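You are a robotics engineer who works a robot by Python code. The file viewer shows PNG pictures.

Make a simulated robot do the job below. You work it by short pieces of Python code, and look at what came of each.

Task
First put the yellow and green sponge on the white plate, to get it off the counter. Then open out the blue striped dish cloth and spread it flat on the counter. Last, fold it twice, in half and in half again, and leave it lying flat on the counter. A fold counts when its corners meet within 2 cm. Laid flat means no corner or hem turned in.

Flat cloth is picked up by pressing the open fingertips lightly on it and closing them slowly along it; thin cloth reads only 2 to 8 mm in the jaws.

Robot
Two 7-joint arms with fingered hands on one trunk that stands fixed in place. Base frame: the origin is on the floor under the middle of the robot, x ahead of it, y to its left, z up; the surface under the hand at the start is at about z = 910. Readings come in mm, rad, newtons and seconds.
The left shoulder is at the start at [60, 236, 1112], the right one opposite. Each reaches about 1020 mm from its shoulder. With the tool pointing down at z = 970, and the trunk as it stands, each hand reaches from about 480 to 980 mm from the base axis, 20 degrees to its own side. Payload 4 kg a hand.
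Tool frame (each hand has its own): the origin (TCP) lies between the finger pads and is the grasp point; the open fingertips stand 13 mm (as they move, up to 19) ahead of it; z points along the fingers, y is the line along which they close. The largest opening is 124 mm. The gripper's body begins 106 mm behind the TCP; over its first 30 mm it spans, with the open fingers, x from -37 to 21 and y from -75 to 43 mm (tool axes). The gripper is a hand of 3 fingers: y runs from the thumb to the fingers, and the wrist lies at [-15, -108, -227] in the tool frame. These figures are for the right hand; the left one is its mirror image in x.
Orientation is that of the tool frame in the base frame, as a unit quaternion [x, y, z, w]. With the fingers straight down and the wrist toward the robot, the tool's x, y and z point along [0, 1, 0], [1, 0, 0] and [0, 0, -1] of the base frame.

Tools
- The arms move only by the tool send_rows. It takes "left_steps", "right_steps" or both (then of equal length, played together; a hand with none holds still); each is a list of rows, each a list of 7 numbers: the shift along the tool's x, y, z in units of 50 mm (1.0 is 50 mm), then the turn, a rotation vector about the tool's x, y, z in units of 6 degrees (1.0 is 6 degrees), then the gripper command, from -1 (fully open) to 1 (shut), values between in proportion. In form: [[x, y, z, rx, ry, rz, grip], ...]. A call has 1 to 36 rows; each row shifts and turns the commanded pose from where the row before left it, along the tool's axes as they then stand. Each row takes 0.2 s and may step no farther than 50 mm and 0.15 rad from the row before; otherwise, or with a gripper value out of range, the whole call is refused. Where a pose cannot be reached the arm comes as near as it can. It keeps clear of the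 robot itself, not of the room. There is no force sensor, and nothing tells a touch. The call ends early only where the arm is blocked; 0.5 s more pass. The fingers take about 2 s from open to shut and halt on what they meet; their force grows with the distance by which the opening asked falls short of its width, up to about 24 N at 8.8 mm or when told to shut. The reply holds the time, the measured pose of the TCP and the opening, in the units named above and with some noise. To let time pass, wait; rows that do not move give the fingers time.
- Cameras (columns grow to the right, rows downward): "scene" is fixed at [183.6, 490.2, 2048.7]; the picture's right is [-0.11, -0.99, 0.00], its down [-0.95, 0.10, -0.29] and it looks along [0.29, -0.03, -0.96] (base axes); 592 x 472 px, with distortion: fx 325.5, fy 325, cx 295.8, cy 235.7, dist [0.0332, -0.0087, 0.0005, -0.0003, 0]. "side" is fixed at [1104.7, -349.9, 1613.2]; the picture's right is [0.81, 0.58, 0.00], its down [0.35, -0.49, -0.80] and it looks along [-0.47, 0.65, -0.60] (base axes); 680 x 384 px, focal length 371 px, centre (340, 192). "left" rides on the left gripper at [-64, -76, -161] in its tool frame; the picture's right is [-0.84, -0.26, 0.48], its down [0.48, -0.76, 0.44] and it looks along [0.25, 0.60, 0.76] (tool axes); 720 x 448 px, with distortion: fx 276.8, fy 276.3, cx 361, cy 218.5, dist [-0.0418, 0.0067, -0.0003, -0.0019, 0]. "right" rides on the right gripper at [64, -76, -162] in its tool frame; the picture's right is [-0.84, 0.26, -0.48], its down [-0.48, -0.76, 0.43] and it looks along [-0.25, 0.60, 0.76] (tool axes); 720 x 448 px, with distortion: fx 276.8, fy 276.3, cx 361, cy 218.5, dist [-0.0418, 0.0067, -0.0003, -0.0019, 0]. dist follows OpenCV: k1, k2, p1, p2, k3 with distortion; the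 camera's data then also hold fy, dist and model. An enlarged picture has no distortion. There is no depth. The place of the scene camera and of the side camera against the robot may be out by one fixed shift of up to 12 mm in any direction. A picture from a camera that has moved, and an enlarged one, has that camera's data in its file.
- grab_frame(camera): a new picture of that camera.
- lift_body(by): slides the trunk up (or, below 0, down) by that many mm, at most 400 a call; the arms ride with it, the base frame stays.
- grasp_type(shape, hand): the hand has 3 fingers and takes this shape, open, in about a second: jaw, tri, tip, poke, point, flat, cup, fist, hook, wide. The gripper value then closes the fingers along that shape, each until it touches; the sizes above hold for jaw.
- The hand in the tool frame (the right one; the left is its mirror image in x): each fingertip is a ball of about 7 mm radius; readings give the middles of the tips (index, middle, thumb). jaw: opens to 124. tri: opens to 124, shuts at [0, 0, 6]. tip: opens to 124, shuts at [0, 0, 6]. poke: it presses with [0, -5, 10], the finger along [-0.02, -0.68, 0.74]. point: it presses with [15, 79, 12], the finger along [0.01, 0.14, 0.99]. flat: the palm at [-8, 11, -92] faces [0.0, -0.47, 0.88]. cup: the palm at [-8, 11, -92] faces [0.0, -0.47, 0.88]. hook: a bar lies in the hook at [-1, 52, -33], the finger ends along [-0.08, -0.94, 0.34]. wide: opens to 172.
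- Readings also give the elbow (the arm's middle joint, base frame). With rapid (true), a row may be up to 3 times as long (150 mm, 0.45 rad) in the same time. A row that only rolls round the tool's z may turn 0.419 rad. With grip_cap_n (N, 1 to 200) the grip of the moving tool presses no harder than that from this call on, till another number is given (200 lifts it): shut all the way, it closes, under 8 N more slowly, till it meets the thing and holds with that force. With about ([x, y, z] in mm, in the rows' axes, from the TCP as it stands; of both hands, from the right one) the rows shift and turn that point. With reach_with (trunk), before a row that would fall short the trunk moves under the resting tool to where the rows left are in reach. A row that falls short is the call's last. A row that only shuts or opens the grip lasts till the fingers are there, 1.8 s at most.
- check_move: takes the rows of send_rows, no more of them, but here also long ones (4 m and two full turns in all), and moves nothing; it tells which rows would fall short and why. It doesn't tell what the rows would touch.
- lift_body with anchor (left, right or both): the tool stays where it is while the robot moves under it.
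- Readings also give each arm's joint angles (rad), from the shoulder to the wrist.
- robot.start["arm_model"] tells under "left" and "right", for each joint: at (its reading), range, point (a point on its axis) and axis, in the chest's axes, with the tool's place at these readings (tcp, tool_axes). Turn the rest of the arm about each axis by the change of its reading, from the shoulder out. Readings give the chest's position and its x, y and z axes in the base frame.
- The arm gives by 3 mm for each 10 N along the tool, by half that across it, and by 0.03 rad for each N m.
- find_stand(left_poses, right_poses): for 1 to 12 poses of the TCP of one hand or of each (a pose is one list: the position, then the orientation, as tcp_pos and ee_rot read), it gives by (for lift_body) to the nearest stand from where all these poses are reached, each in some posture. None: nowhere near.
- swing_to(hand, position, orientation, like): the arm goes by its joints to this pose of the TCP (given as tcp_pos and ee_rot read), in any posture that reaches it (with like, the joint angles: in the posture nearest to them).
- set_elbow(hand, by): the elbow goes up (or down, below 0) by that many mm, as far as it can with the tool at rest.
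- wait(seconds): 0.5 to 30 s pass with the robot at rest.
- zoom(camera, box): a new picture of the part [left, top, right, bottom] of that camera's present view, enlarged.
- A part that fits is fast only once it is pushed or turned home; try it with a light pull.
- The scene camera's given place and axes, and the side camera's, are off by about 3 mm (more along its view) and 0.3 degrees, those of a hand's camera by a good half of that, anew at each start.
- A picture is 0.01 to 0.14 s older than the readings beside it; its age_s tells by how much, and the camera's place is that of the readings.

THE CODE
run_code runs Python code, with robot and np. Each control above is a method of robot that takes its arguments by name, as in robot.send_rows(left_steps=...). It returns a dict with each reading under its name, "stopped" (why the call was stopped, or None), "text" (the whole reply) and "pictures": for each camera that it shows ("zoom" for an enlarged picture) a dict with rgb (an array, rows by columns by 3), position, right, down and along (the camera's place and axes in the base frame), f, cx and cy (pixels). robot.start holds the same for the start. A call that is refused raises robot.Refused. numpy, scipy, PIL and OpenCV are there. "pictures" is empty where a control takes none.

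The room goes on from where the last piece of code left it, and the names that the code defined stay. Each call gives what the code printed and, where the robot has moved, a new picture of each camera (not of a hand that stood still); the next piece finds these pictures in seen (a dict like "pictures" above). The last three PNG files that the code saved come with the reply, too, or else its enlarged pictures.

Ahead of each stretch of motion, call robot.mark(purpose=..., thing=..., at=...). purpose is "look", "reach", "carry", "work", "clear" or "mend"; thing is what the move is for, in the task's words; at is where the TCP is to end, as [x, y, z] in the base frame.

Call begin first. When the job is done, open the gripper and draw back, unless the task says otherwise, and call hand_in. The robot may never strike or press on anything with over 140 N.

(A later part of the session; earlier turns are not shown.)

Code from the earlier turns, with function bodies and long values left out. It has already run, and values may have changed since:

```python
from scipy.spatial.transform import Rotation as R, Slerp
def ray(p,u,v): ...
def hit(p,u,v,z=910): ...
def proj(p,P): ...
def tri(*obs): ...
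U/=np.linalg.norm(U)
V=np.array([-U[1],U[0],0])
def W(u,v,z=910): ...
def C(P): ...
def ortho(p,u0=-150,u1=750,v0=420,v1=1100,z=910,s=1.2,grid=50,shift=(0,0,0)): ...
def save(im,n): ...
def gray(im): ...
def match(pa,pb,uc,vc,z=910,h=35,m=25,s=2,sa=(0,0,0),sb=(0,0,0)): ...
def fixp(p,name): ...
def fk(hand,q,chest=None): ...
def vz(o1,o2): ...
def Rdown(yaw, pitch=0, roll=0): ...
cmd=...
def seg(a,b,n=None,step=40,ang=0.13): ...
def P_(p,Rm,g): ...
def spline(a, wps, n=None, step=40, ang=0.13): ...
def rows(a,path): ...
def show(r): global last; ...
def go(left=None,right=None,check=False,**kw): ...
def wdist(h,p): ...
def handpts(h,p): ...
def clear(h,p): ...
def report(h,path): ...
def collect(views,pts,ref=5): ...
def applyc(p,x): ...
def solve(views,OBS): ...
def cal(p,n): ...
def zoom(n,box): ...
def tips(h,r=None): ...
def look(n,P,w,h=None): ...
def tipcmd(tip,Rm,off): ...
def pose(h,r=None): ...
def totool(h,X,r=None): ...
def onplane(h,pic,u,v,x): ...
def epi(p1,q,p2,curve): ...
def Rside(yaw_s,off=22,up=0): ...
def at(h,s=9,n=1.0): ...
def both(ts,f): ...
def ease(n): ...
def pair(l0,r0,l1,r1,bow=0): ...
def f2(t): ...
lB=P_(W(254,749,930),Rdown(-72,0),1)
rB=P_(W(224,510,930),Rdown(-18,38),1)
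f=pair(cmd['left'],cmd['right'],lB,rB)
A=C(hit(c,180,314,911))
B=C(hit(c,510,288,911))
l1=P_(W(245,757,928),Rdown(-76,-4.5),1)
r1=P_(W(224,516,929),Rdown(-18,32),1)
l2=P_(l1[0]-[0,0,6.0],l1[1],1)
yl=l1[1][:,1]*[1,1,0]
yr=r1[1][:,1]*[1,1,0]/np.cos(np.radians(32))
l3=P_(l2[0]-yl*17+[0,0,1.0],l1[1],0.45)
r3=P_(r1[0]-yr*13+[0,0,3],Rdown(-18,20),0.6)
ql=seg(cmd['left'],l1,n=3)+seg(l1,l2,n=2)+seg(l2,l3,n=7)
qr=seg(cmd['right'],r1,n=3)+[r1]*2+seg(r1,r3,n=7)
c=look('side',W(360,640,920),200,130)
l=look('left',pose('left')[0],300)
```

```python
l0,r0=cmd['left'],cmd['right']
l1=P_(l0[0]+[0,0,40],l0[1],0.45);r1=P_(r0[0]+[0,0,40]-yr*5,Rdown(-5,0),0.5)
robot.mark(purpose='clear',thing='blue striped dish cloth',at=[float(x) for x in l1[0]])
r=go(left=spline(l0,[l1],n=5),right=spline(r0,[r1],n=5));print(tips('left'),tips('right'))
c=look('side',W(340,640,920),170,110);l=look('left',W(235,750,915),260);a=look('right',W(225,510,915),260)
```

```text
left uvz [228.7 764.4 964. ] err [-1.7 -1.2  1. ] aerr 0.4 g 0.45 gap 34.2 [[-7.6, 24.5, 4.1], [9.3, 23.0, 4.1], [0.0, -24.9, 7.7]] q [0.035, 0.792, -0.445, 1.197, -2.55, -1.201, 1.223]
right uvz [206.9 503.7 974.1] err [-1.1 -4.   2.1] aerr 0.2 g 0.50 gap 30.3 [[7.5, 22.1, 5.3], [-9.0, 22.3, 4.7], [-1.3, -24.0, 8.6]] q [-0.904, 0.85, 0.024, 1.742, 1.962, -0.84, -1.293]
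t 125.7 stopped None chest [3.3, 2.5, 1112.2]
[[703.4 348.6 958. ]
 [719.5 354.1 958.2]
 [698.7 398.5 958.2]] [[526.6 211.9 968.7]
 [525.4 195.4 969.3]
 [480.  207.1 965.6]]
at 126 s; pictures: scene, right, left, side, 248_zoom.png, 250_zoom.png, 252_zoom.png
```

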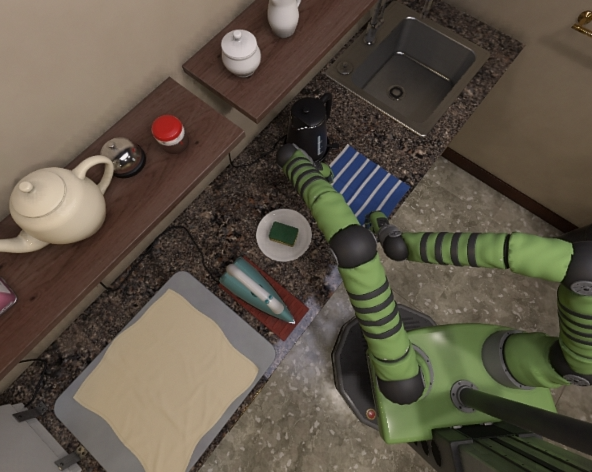

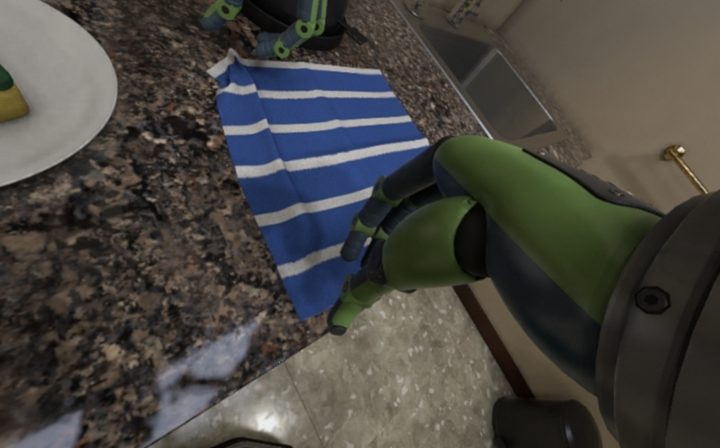

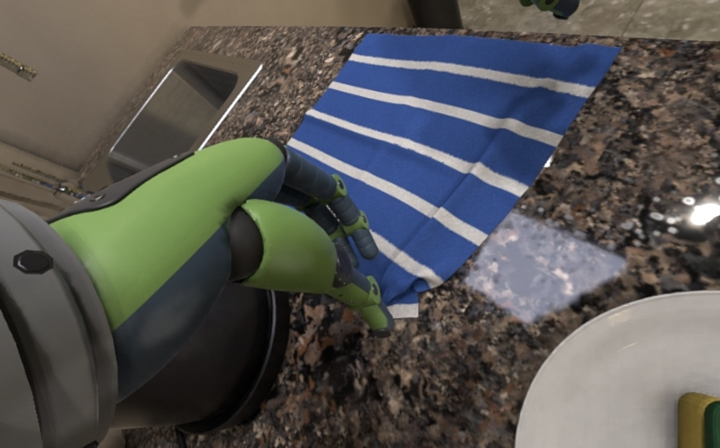

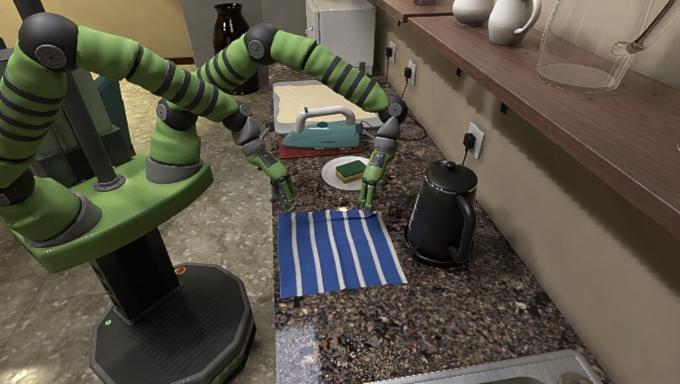

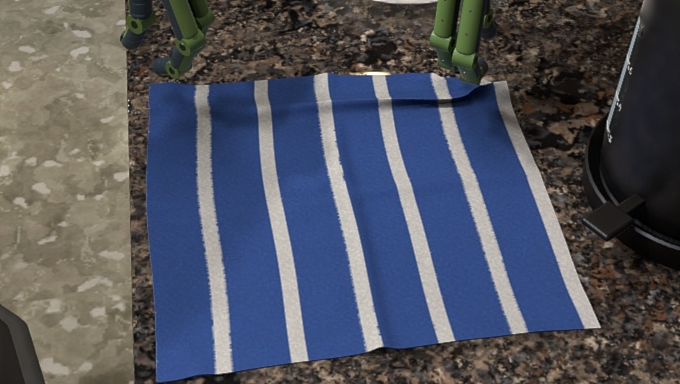

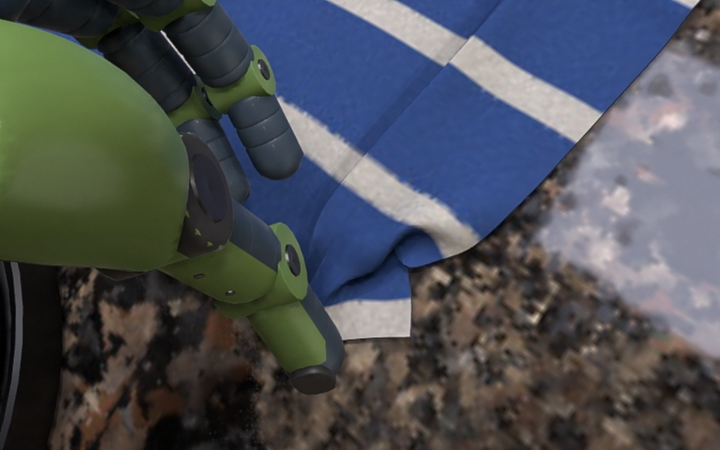

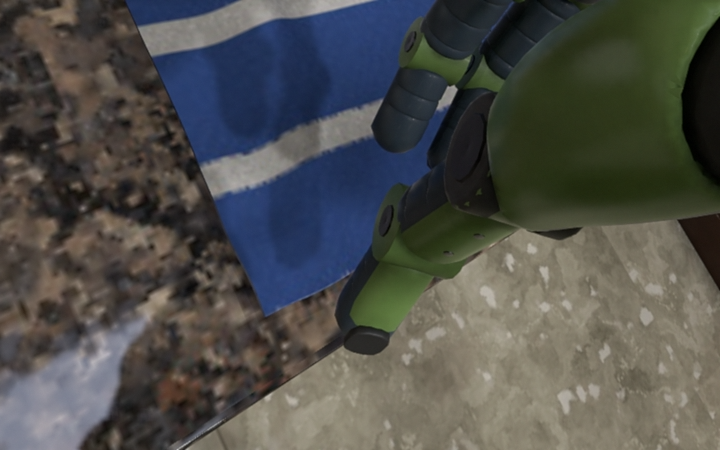

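```python
a=look('right',W(235,750,915),90)
C1=hit(l,410,336,911.5);print('C1',C(C1),proj(a,C1))
print('FL',C(hit(c,150,84,911)),'FR',C(hit(c,157,381,911)),'BR',C(hit(c,600,327,911)))
save(ortho(cal(seen['right'],'right'),150,350,650,850,911,4,25),'o1.png');save(ortho(l,150,350,650,850,911,4,25),'o2.png');save(a['rgb'],'o3.png')
```

```text
C1 [204.  767.3 911.5] [[ 81.8 141.9]]
FL [177.9 500.1 911. ] FR [481.  497.8 911. ] BR [482.7 795.9 911. ]
at 126 s; pictures: o1.png, o2.png, o3.png
```

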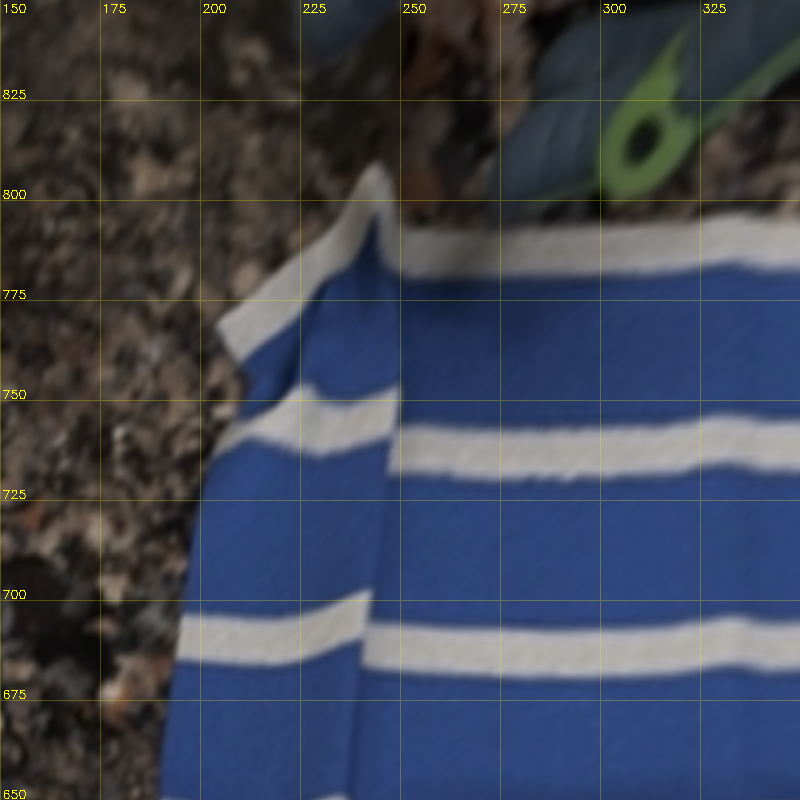

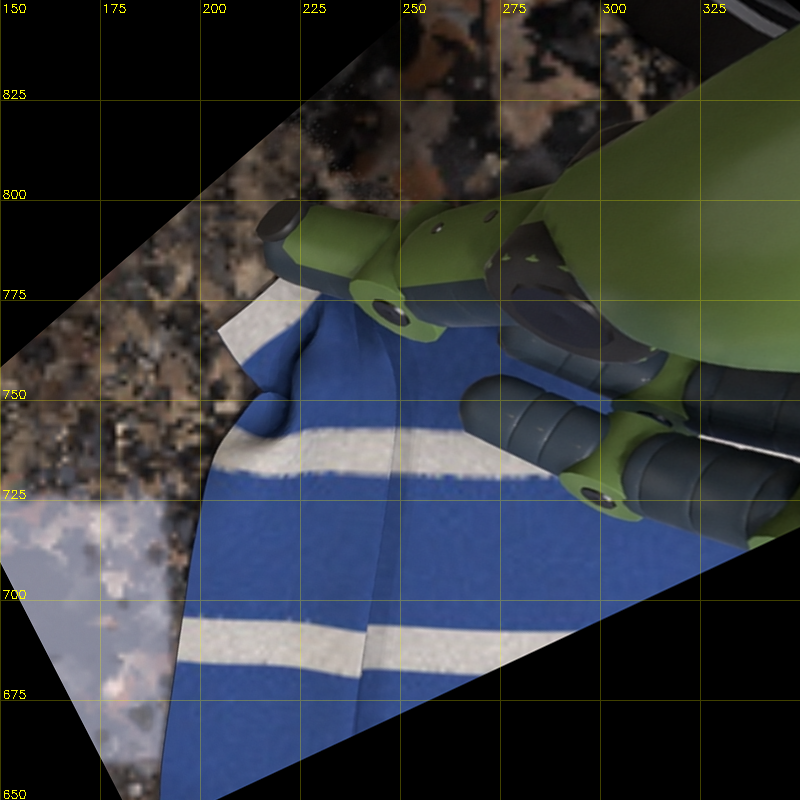

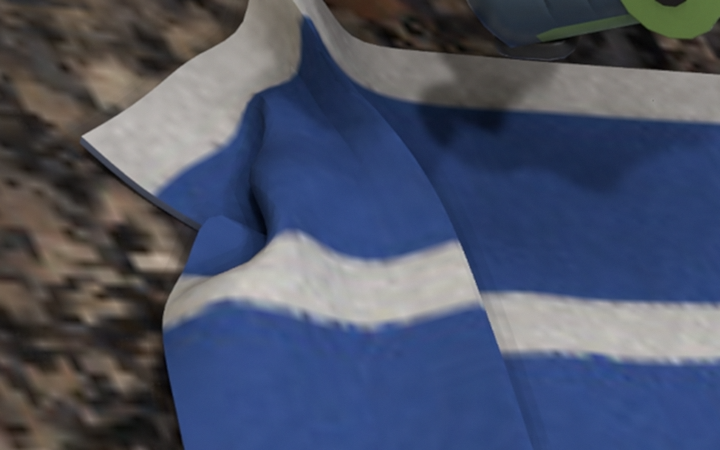

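```python
Rs=Rdown(-94,-0.6);ys=Rdown(-94)[:,1]
th=W(211,767,0);T=th+ys*45.5+[0,0,936]
errl=pose('left')[0]-cmd['left'][0];print(errl)
a0=P_(T-errl*[1,1,0],Rs,-0.25)
p=spline(cmd['left'],[P_(a0[0]+[0,0,16],Rs,-0.2),a0],n=7)
a1=P_(a0[0]-[0,0,15],Rs,-0.25);a2=P_(a1[0]-ys*18,Rdown(-94,0.5),-0.83)
report('left',p+[a1,a2])
ck=go(left=p+[a1,a2],check=True)
if 'every row is in reach' in ck['text']:
    robot.mark(purpose='work',thing='blue striped dish cloth, smooth the back-left corner',at=[float(x) for x in a2[0]])
    r=go(left=p);print([C(t) for t in tips('left')])
    l=look('left',W(235,750,915),340);a=look('right',W(235,750,915),140)
```

```text
[-2.1  0.3  1. ]
left 9 rows; wrist max 698 {'kettle': 70, 'handle': 216, 'switch': 137, 'shelf': 140}
every row is in reach
left fingertips at the last pose, as now bent (base frame): [[684.0, 336.0, 919.0], [701.0, 335.0, 919.0], [695.0, 384.0, 914.0]]
left uvz [243.7 732.5 938.6] err [ 0.9 -1.6  2.6] aerr 0.3 g -0.25 gap 76.3 [[-7.9, 46.4, 5.3], [8.5, 46.3, 4.7], [-0.3, -45.7, 5.5]] q [0.04, 0.869, -0.428, 1.157, -2.555, -1.358, 0.972]
right uvz [207.2 503.7 973.9] err [-0.9 -4.1  1.9] aerr 0.2 g 0.50 gap 30.3 [[7.5, 22.1, 5.3], [-9.0, 22.3, 4.7], [-1.3, -24.0, 8.6]] q [-0.904, 0.852, 0.024, 1.742, 1.962, -0.84, -1.292]
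t 128.0 stopped None chest [1.8, 1.8, 1111.3]
[array([268.2, 692.4, 932.9]), array([280.5, 703.3, 933.5]), array([213.3, 766.8, 933.5])]
at 128 s; pictures: scene, left, side, 259_zoom.png, 261_zoom.png
```

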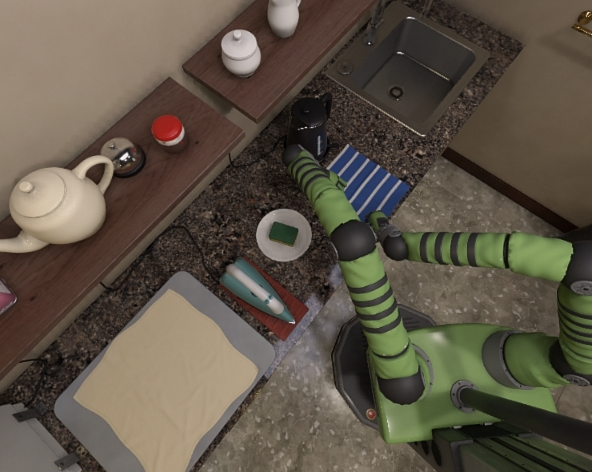

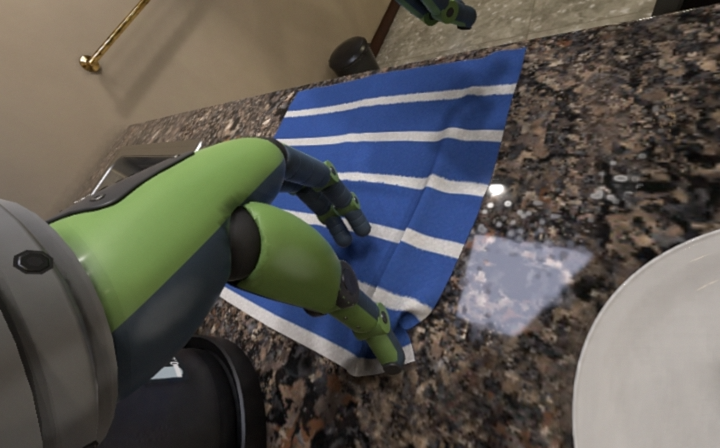

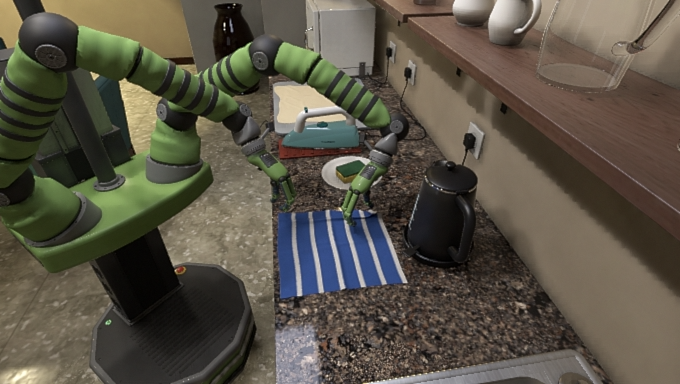

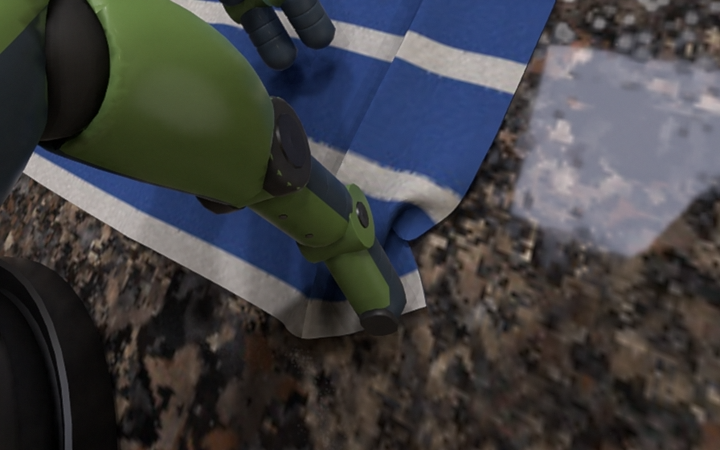

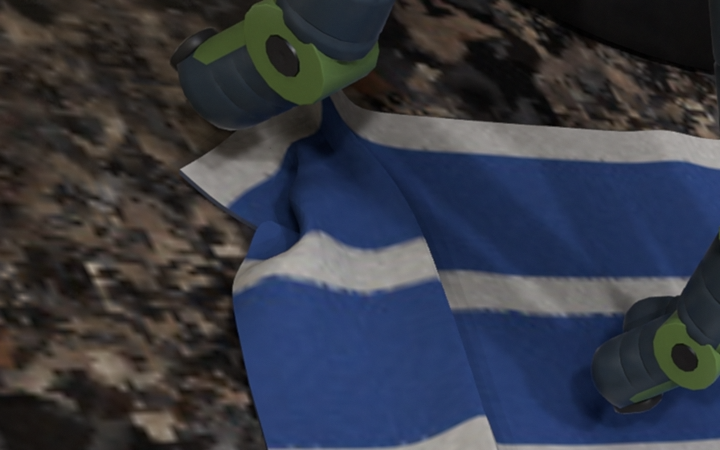

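```python
c0=cmd['left']
a1=P_(c0[0]-[0,0,17.5],Rs,-0.25);a2=P_(a1[0]-ys*17.5-[0,0,0.9],Rdown(-94,0.5),-0.82)
r=go(left=spline(c0,[a1],n=4)+seg(a1,a2,n=8));print([C(t) for t in tips('left')])
l=look('left',W(225,750,915),340);a=look('right',W(225,750,915),160);c=look('side',W(340,640,920),170,110)
```

```text
left uvz [232.4 746.7 922.8] err [ 1.2 -0.5  5.2] aerr 0.6 g -0.82 gap 115.4 [[-8.1, 64.3, 4.8], [8.9, 65.9, 5.0], [-0.2, -64.2, 4.4]] q [0.089, 0.908, -0.422, 1.108, -2.534, -1.386, 0.937]
right uvz [207.  503.5 974.1] err [-1.  -4.2  2.1] aerr 0.2 g 0.50 gap 30.3 [[7.5, 22.1, 5.3], [-9.0, 22.3, 4.7], [-1.3, -24.0, 8.6]] q [-0.904, 0.852, 0.024, 1.74, 1.962, -0.84, -1.293]
t 131.0 stopped None chest [1.5, 1.7, 1111.3]
[array([268.6, 692.9, 919. ]), array([282.4, 702.8, 918.9]), array([190.1, 795. , 917.4])]
at 132 s; pictures: scene, left, side, 265_zoom.png, 267_zoom.png, 269_zoom.png
```

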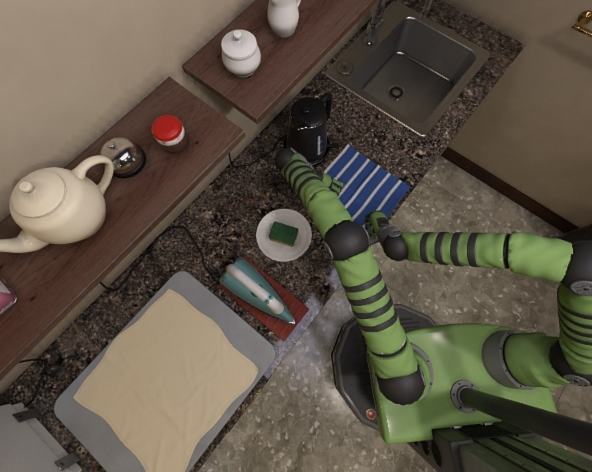

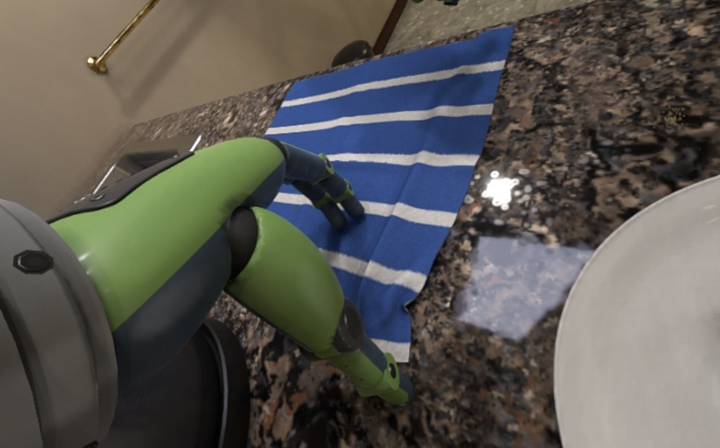

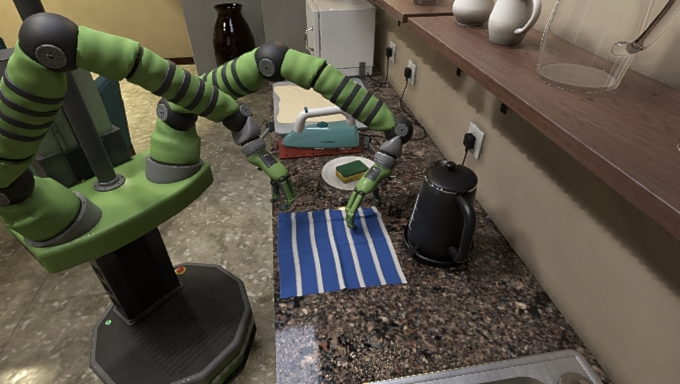

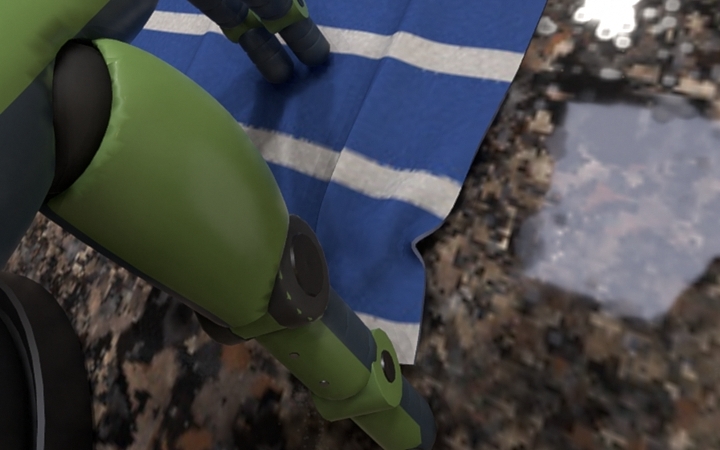

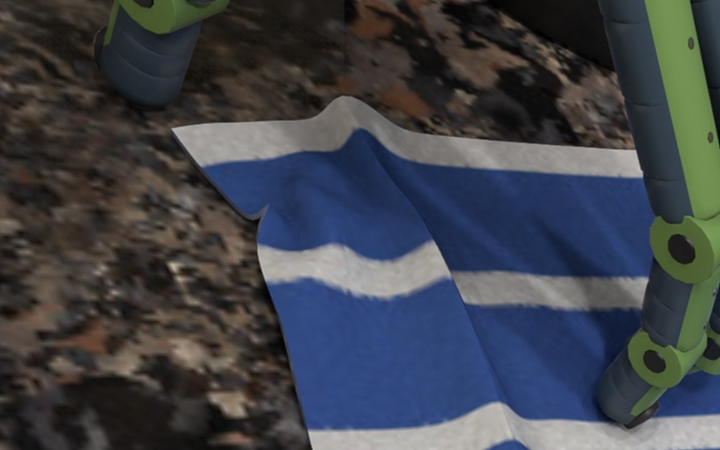

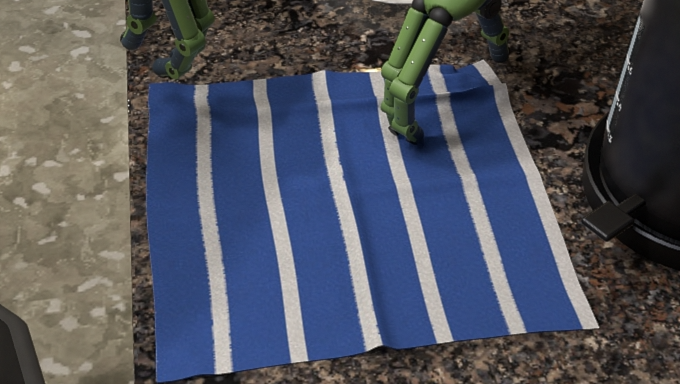

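```python
X,e=tri((a,172,128),(l,414,364),(c,484,60));print('C1',C(X),e)
X,e=tri((a,346,96),(c,503,84));print('ridge back hem',C(X),e)
X,e=tri((a,268,205),(l,412,244),(c,452,65));print('kink',C(X),e)
X,e=tri((a,438,245),(l,343,148));print('ridge',C(X),e)
X,e=tri((a,500,402),(l,396,32));print('ridge',C(X),e)
sc=look('scene',W(330,645,910),130,110)
save(ortho(look('side',W(330,645,910),170,110),130,530,460,840,911,2,50),'o1.png')
```

```text
C1 [192.9 782.2 913.6] [1.1, 1.1, 0.3]
ridge back hem [233.4 789.2 920.3] [0.8, 0.8]
kink [202.4 752.1 919.6] [0.3, 0.4, 0.3]
ridge [231.6 731.2 929. ] [0.3, 0.3]
ridge [229.  686.4 926.5] [0.2, 0.2]
at 132 s; pictures: o1.png
```

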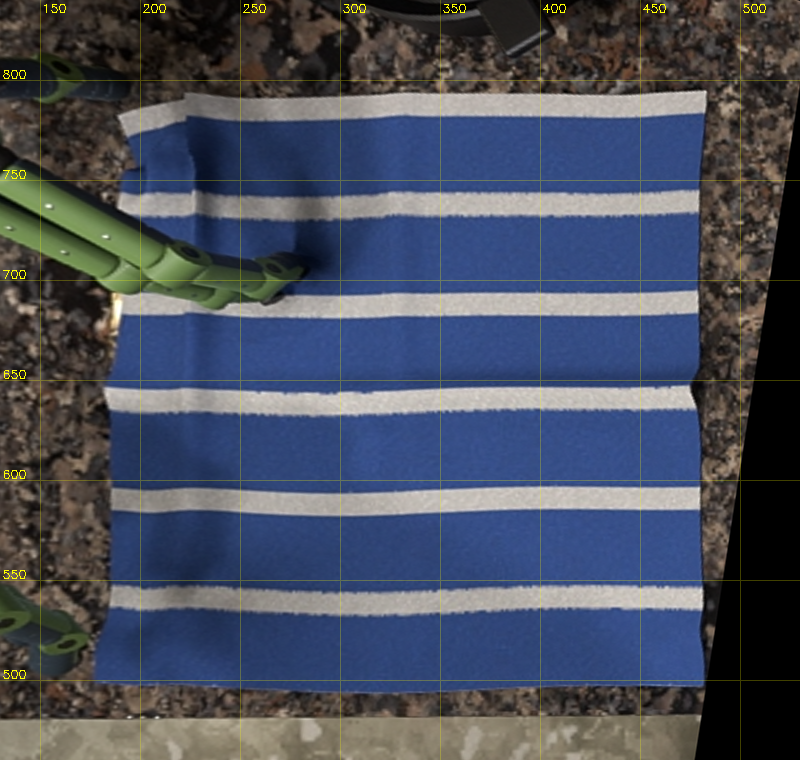

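```python
c0=cmd['left'];Rs2=Rdown(-94,1.8)
e=np.array([*( (pose('left')[0]-c0[0])[:2] ),0])
T=W(202,772,0)+ys*53-e+[0,0,c0[0][2]+0.9]
up=P_(c0[0]+[0,0,13],Rs2,-0.8)
h=P_(T+[0,0,14],Rs2,-0.47);a1=P_(T,Rs2,-0.47);a2=P_(T-ys*10-[0,0,0.3],Rs2,-0.79)
r=go(left=seg(c0,up,n=2)+seg(up,h,n=3)+[h]+seg(h,a1,n=3)+[a1]+seg(a1,a2,n=6));print([C(t) for t in tips('left')])
l=look('left',W(225,750,915),340);a=look('right',W(225,750,915),160);c=look('side',W(340,640,920),170,110)
```

```text
left uvz [229.4 739.9 921.7] err [ 0.1 -0.4  3.5] aerr 0.7 g -0.79 gap 112.1 [[-7.6, 62.7, 5.2], [8.7, 63.1, 4.4], [-0.2, -64.2, 4.4]] q [0.079, 0.89, -0.431, 1.147, -2.522, -1.374, 0.927]
right uvz [207.2 503.5 974. ] err [-0.8 -4.3  2. ] aerr 0.2 g 0.50 gap 30.3 [[7.5, 22.1, 5.3], [-9.0, 22.3, 4.7], [-1.3, -24.0, 8.6]] q [-0.904, 0.853, 0.024, 1.74, 1.962, -0.84, -1.293]
t 135.7 stopped None chest [1.5, 1.5, 1111.4]
[array([265.2, 687.7, 917.7]), array([277.7, 698.2, 918.6]), array([186.9, 787.8, 916. ])]
at 136 s; pictures: scene, left, side, 277_zoom.png, 279_zoom.png, 281_zoom.png
```

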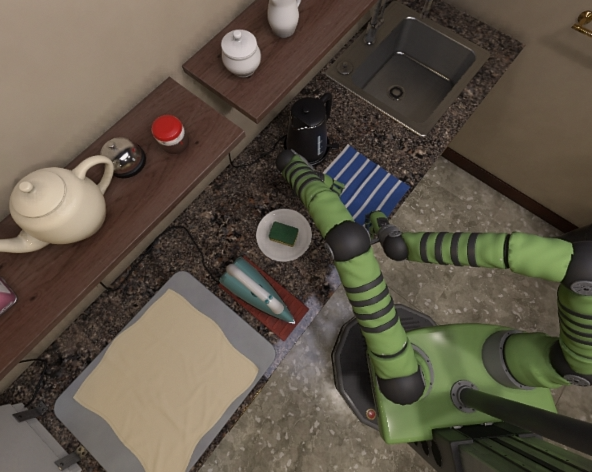

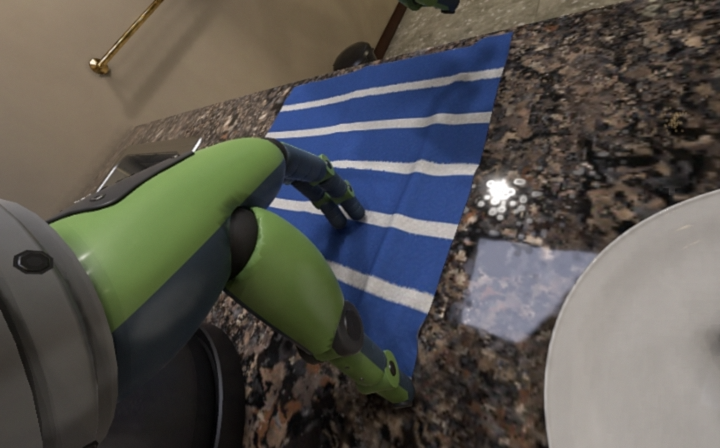

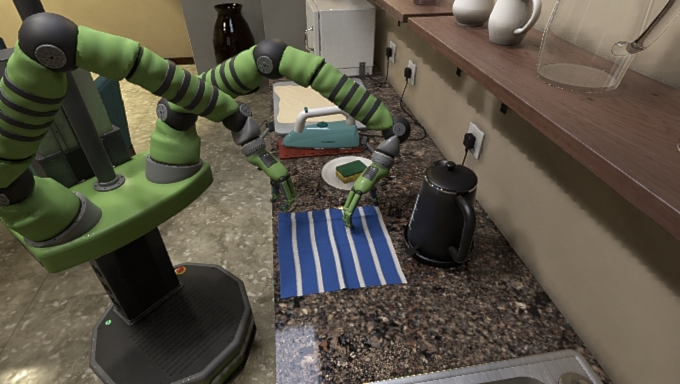

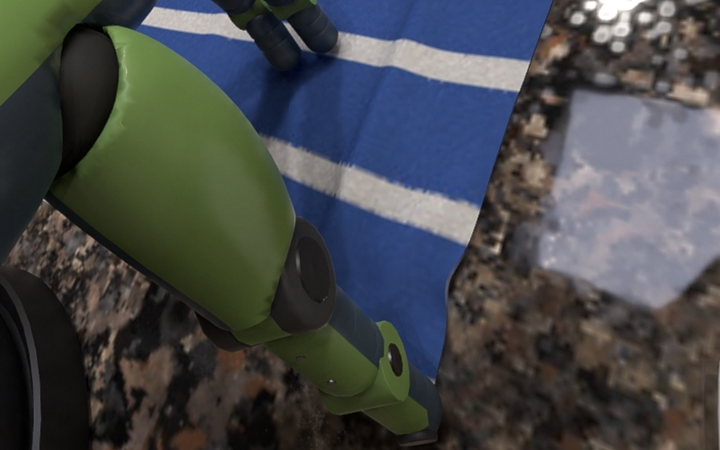

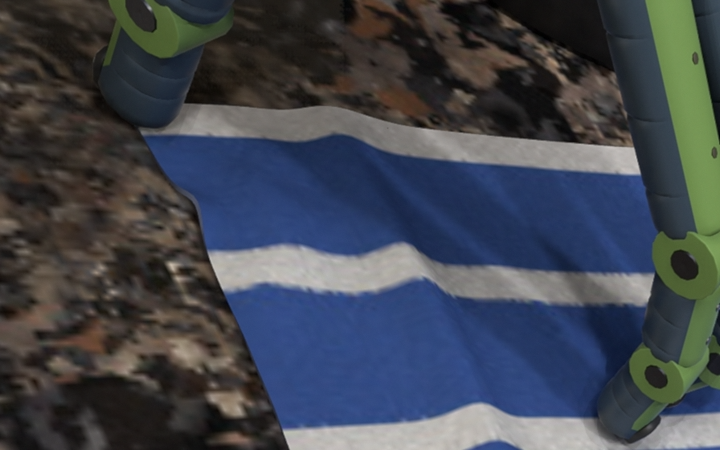

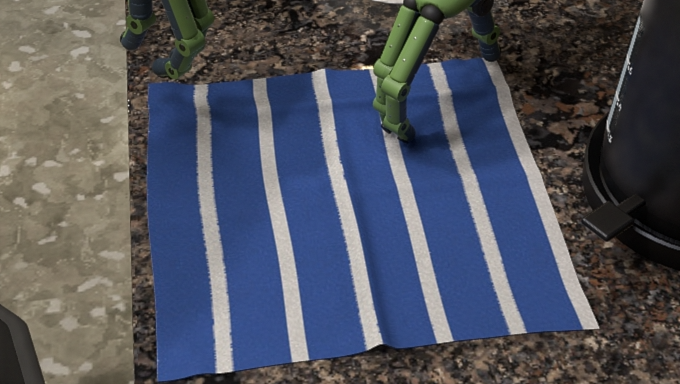

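```python
YAWU=np.degrees(np.arctan2(U[1],U[0]))
def Ruv(h,pitch=0,roll=0): return Rdown(h+YAWU,pitch,roll)
def dirv(h): return U*np.cos(np.radians(h))+V*np.sin(np.radians(h))
G0=0.565
FL,FR=W(178,499,0),W(481,498,0)
hl=P_(FL+dirv(45)*30+[0,0,965],Ruv(45,-3),G0);hr=P_(FR+dirv(135)*30+[0,0,965],Ruv(135,-3),G0)
l0,r0=cmd['left'],cmd['right']
pl=[P_(l0[0]+[0,0,8],l0[1],l0[2])]
pl+=spline(pl[0],[P_(l0[0]+[0,-5,45],Rdown(-88,0),-0.6),P_(W(205,620,990),Rdown(-45,0),0),hl],n=17)
pr=spline(r0,[P_(W(330,510,995),Rdown(45,-2),0.5),hr],n=16)
report('left',pl);report('right',pr)
ck=go(left=pl,right=pr,check=True)
if 'every row is in reach' in ck['text']:
    robot.mark(purpose='reach',thing='blue striped dish cloth, front corners',at=[float(x) for x in hl[0]-[0,0,42]])
    r=go(left=pl,right=pr);print([C(t) for t in tips('left')],[C(t) for t in tips('right')])
    c=look('side',W(330,640,920),170,110);sc=look('scene',W(330,645,910),130,110)
    save(ortho(c,130,530,460,840,911,2,50),'o1.png');save(c['rgb'],'o2.png');save(sc['rgb'],'o3.png')
```

```text
left 18 rows; wrist max 693 {'kettle': 85, 'handle': 232, 'switch': 153, 'shelf': 141}
right 16 rows; wrist max 676 {'kettle': 258, 'handle': 314, 'switch': 228, 'shelf': 375}
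right hand would fall short: row 12, 13, 14, 15, 16 (row 12: joint 7 at its end (1 is at the shoulder); short by 16.0 mm and 0.105 rad; another posture of the arm reaches the last pose; with reach_with the robot looks for a place from which the rows are in reach)
left fingertips at the last pose, as now bent (base frame): [[571.0, 214.0, 958.0], [572.0, 231.0, 958.0], [446.0, 223.0, 965.0]]
right fingertips at the last pose, as now bent (base frame): [[683.0, 59.0, 961.0], [700.0, 58.0, 961.0], [690.0, 12.0, 961.0]]
at 136 s; pictures: scene, side
```

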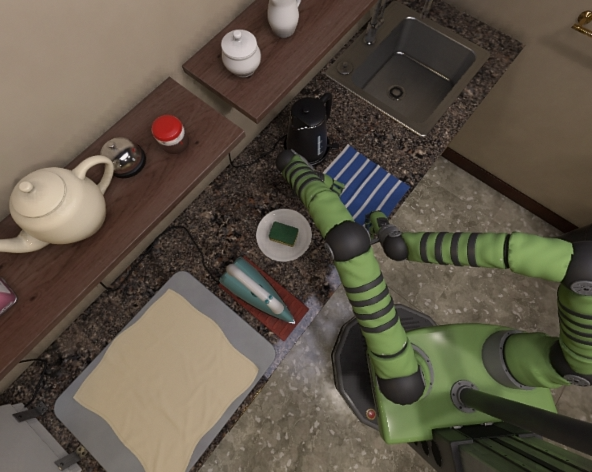

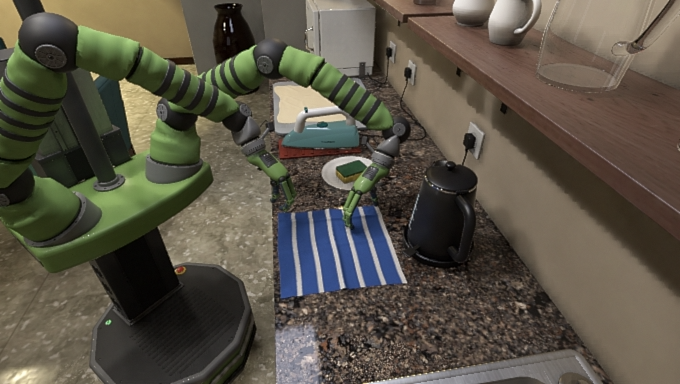

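```python
for yawm,pit,um in [(30,15,300),(40,25,320),(30,35,300),(55,25,360),(20,-15,300)]:
    pr=spline(r0,[P_(W(um,505,1000),Rdown(yawm,pit),0.5),P_(hr[0]+[0,0,15]-U*30,Rdown(80,pit*0.5),G0),hr])
    print(yawm,pit,len(pr));ck=go(right=pr,check=True)
print(ck.keys())
```

```text
30 15 18
every row is in reach
right fingertips at the last pose, as now bent (base frame): [[682.0, 59.0, 961.0], [699.0, 58.0, 961.0], [690.0, 12.0, 961.0]]
40 25 19
every row is in reach
right fingertips at the last pose, as now bent (base frame): [[683.0, 59.0, 961.0], [700.0, 59.0, 961.0], [691.0, 13.0, 961.0]]
30 35 22
every row is in reach
right fingertips at the last pose, as now bent (base frame): [[683.0, 58.0, 961.0], [700.0, 58.0, 961.0], [690.0, 12.0, 961.0]]
55 25 19
every row is in reach
right fingertips at the last pose, as now bent (base frame): [[682.0, 59.0, 961.0], [699.0, 59.0, 961.0], [690.0, 12.0, 961.0]]
20 -15 18
right hand would fall short: row 13, 14, 15, 16, 17, 18 (row 13: joint 7 at its end (1 is at the shoulder); short by 9.0 mm and 0.087 rad; another posture of the arm reaches the last pose; with reach_with the robot looks for a place from which the rows are in reach)
right fingertips at the last pose, as now bent (base frame): [[683.0, 59.0, 961.0], [700.0, 58.0, 961.0], [690.0, 12.0, 961.0]]
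dict_keys(['stopped', 'text', 'right hand would fall short', 'right fingertips at the last pose, as now bent (base frame)', 'pictures'])
at 136 s; pictures: scene, side
```

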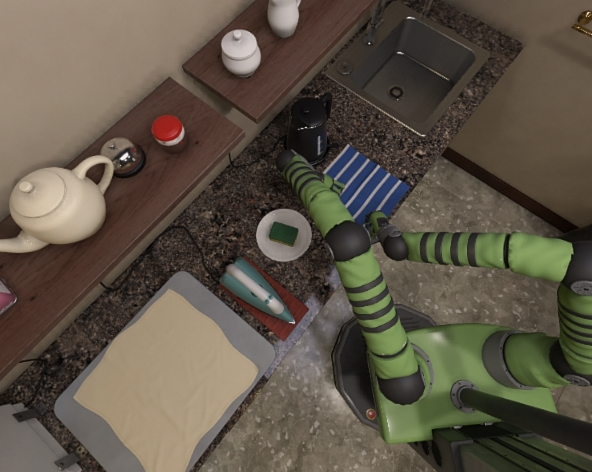

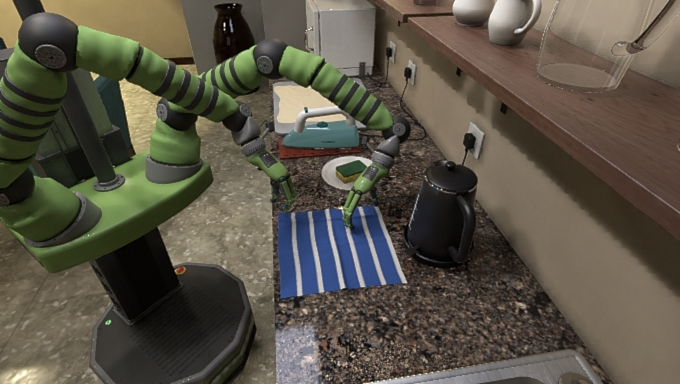

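```python
pr=spline(r0,[P_(W(320,505,1000),Rdown(40,22),0.5),P_(hr[0]+[0,0,15]-U*30,Rdown(80,10),G0),hr],n=18)
def tilt(a,axis=U): return R.from_rotvec(axis*np.radians(a)).as_matrix()
print(tilt(15)@np.array([0,0,-1.])@V)
def FP(v,z,a,g=1): return P_(W(211,v,z),tilt(a)@Ruv(45,-3),g),P_(W(449,v,z),tilt(a)@Ruv(135,-3),g)
wp=[FP(532,924,0),FP(520,1060,8),FP(490,1200,15),FP(590,1130,18),FP(690,1045,20),FP(620,1000,10),FP(550,926,0)]
ck=go(left=pl+[w[0] for w in wp],right=pr+[w[1] for w in wp],check=True)
print([round(wdist('right',w[1])) for w in wp],[round(wdist('left',w[0])) for w in wp])
if 'every row is in reach' in ck['text']:
    robot.mark(purpose='reach',thing='blue striped dish cloth, front corners',at=[float(x) for x in hl[0]-[0,0,42]])
    r=go(left=pl,right=pr);print([C(t) for t in tips('left')],[C(t) for t in tips('right')])
    c=look('side',W(330,640,920),170,110);sc=look('scene',W(330,645,910),130,110)
    save(ortho(c,130,530,460,840,911,2,50),'o1.png');save(c['rgb'],'o2.png');save(sc['rgb'],'o3.png')
```

```text
0.2588190451025207
every row is in reach
left fingertips at the last pose, as now bent (base frame): [[601.0, 227.0, 919.0], [602.0, 244.0, 919.0], [475.0, 236.0, 926.0]]
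right fingertips at the last pose, as now bent (base frame): [[697.0, 88.0, 922.0], [714.0, 88.0, 922.0], [705.0, 42.0, 922.0]]
[678, 661, 661, 703, 762, 728, 694] [374, 381, 428, 426, 454, 422, 387]
left uvz [199.3 518.7 967.1] err [ 0.1 -1.5  2.1] aerr 0.6 g 0.56 gap 27.8 [[-8.2, 21.1, 5.2], [9.0, 20.8, 3.6], [-0.1, -20.5, 7.8]] q [-0.908, 0.335, -0.922, 2.377, -2.08, 0.084, 2.033]
right uvz [457.8 518.4 967.2] err [-2.  -0.8  2.2] aerr 0.1 g 0.56 gap 27.3 [[8.0, 20.7, 4.6], [-8.7, 20.7, 5.3], [0.6, -21.8, 7.8]] q [0.016, 1.018, 0.581, 1.236, -0.323, 0.915, -1.079]
t 140.6 stopped None chest [3.5, 0.8, 1110.2]
[array([219.9, 527.5, 960.9]), array([207.7, 539.6, 962.6]), array([184.6, 504. , 960.2])] [array([437.7, 527.2, 961.5]), array([449.5, 539. , 960.8]), array([473.1, 502.4, 960.6])]
at 141 s; pictures: scene, right, left, side, o1.png, o2.png, o3.png
```

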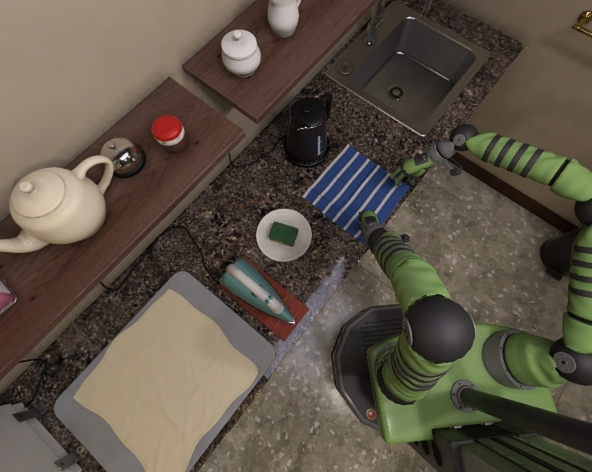

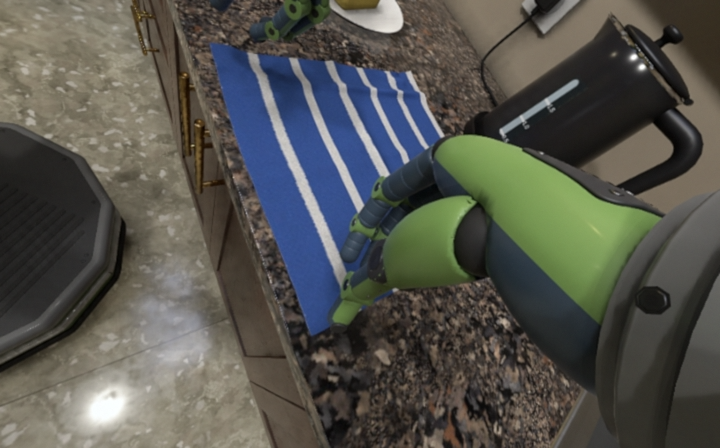

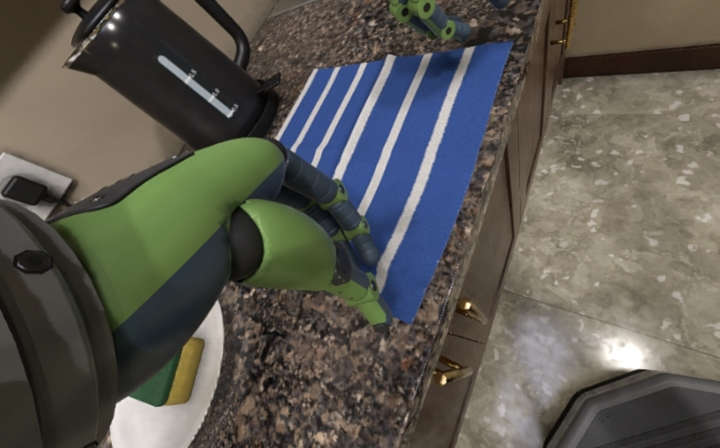

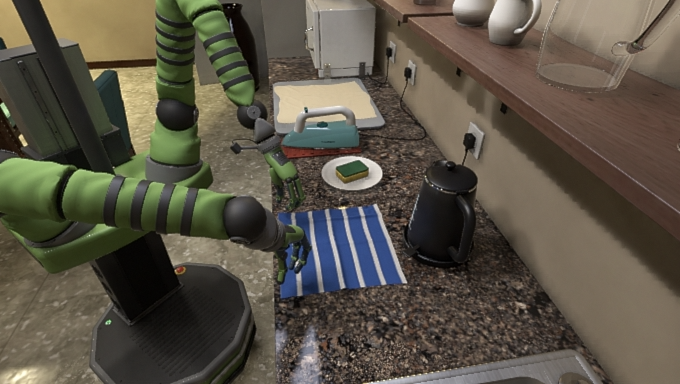

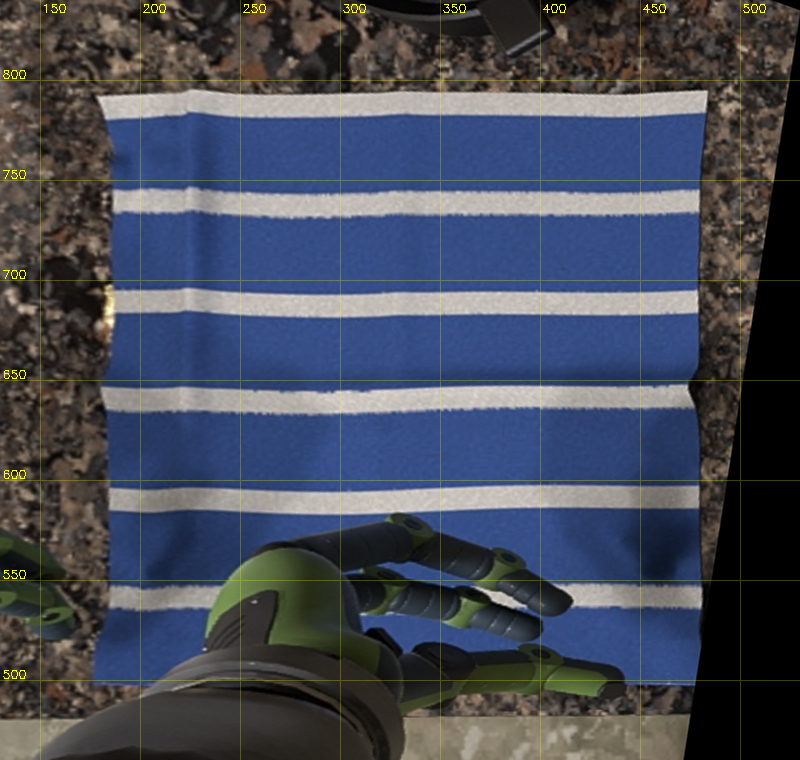

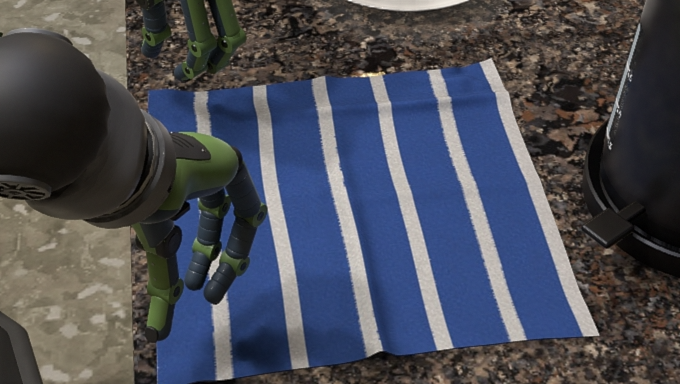

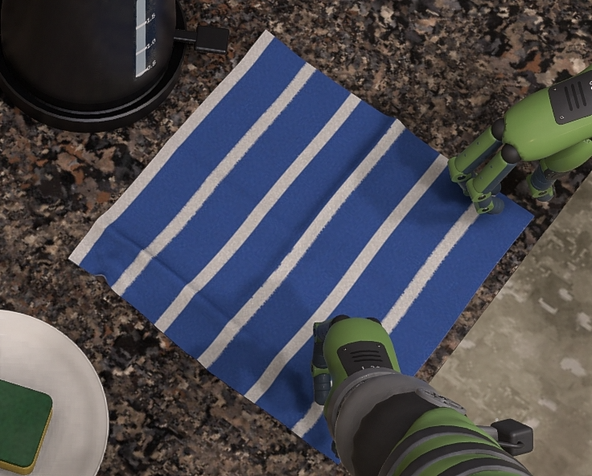

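```python
l=look('left',W(185,505,911),160);a=look('right',W(475,505,911),160)
```

```text
at 141 s; pictures: 299_zoom.png, 301_zoom.png
```

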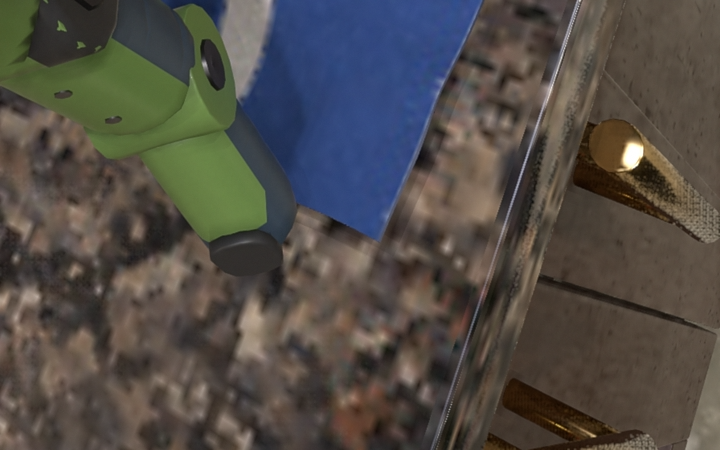

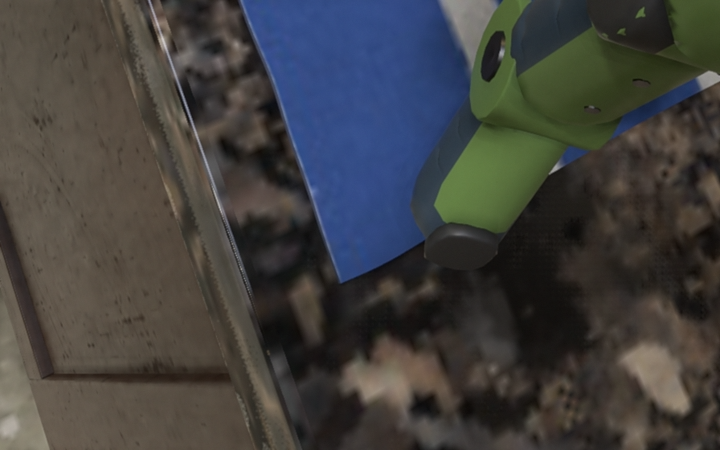

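```python
FL=hit(l,378,240,911.5);FR=hit(a,340,284,911.5);print(C(FL),C(FR))
def press_pose(h,corner,hd,t=11,zt=916.0):
    th=tips(h)[2];tgt=corner+dirv(hd)*t;tgt[2]=zt
    return P_(cmd[h][0]+(tgt-th),cmd[h][1],cmd[h][2])
al,ar=press_pose('left',FL,45,zt=917.0),press_pose('right',FR,135,zt=917.0)
pl=spline(cmd['left'],[P_(al[0]+[0,0,8],al[1],G0)],n=4)+seg(P_(al[0]+[0,0,8],al[1],G0),al,n=3)
pr=spline(cmd['right'],[P_(ar[0]+[0,0,8],ar[1],G0)],n=4)+seg(P_(ar[0]+[0,0,8],ar[1],G0),ar,n=3)
r=go(left=pl,right=pr,grip_cap_n=12);print([C(t) for t in tips('left')],[C(t) for t in tips('right')])
l=look('left',W(195,515,915),200);a=look('right',W(465,515,915),200)
```

```text
[183.8 500.4 911.5] [482.4 497.3 911.5]
left uvz [206.2 523.7 924.6] err [-0.1 -0.7  2.8] aerr 0.6 g 0.56 gap 27.8 [[-8.2, 21.1, 5.2], [9.0, 20.8, 3.6], [0.0, -21.6, 7.9]] q [-0.489, 0.374, -0.499, 2.374, -2.4, 0.223, 2.318]
right uvz [459.6 520.7 925.2] err [-1.7 -1.2  3.8] aerr 0.1 g 0.56 gap 27.3 [[8.0, 20.7, 4.6], [-8.7, 20.7, 5.3], [0.6, -21.8, 7.8]] q [0.03, 1.077, 0.564, 1.241, -0.339, 0.857, -1.105]
t 142.6 stopped None chest [2.2, 0.0, 1111.8]
[array([226.8, 532.5, 918.4]), array([214.5, 544.6, 920.1]), array([190.5, 508.4, 917.7])] [array([439.5, 529.5, 919.5]), array([451.3, 541.3, 918.8]), array([474.9, 504.6, 918.6])]
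at 143 s; pictures: scene, right, left, side, 304_zoom.png, 306_zoom.png
```

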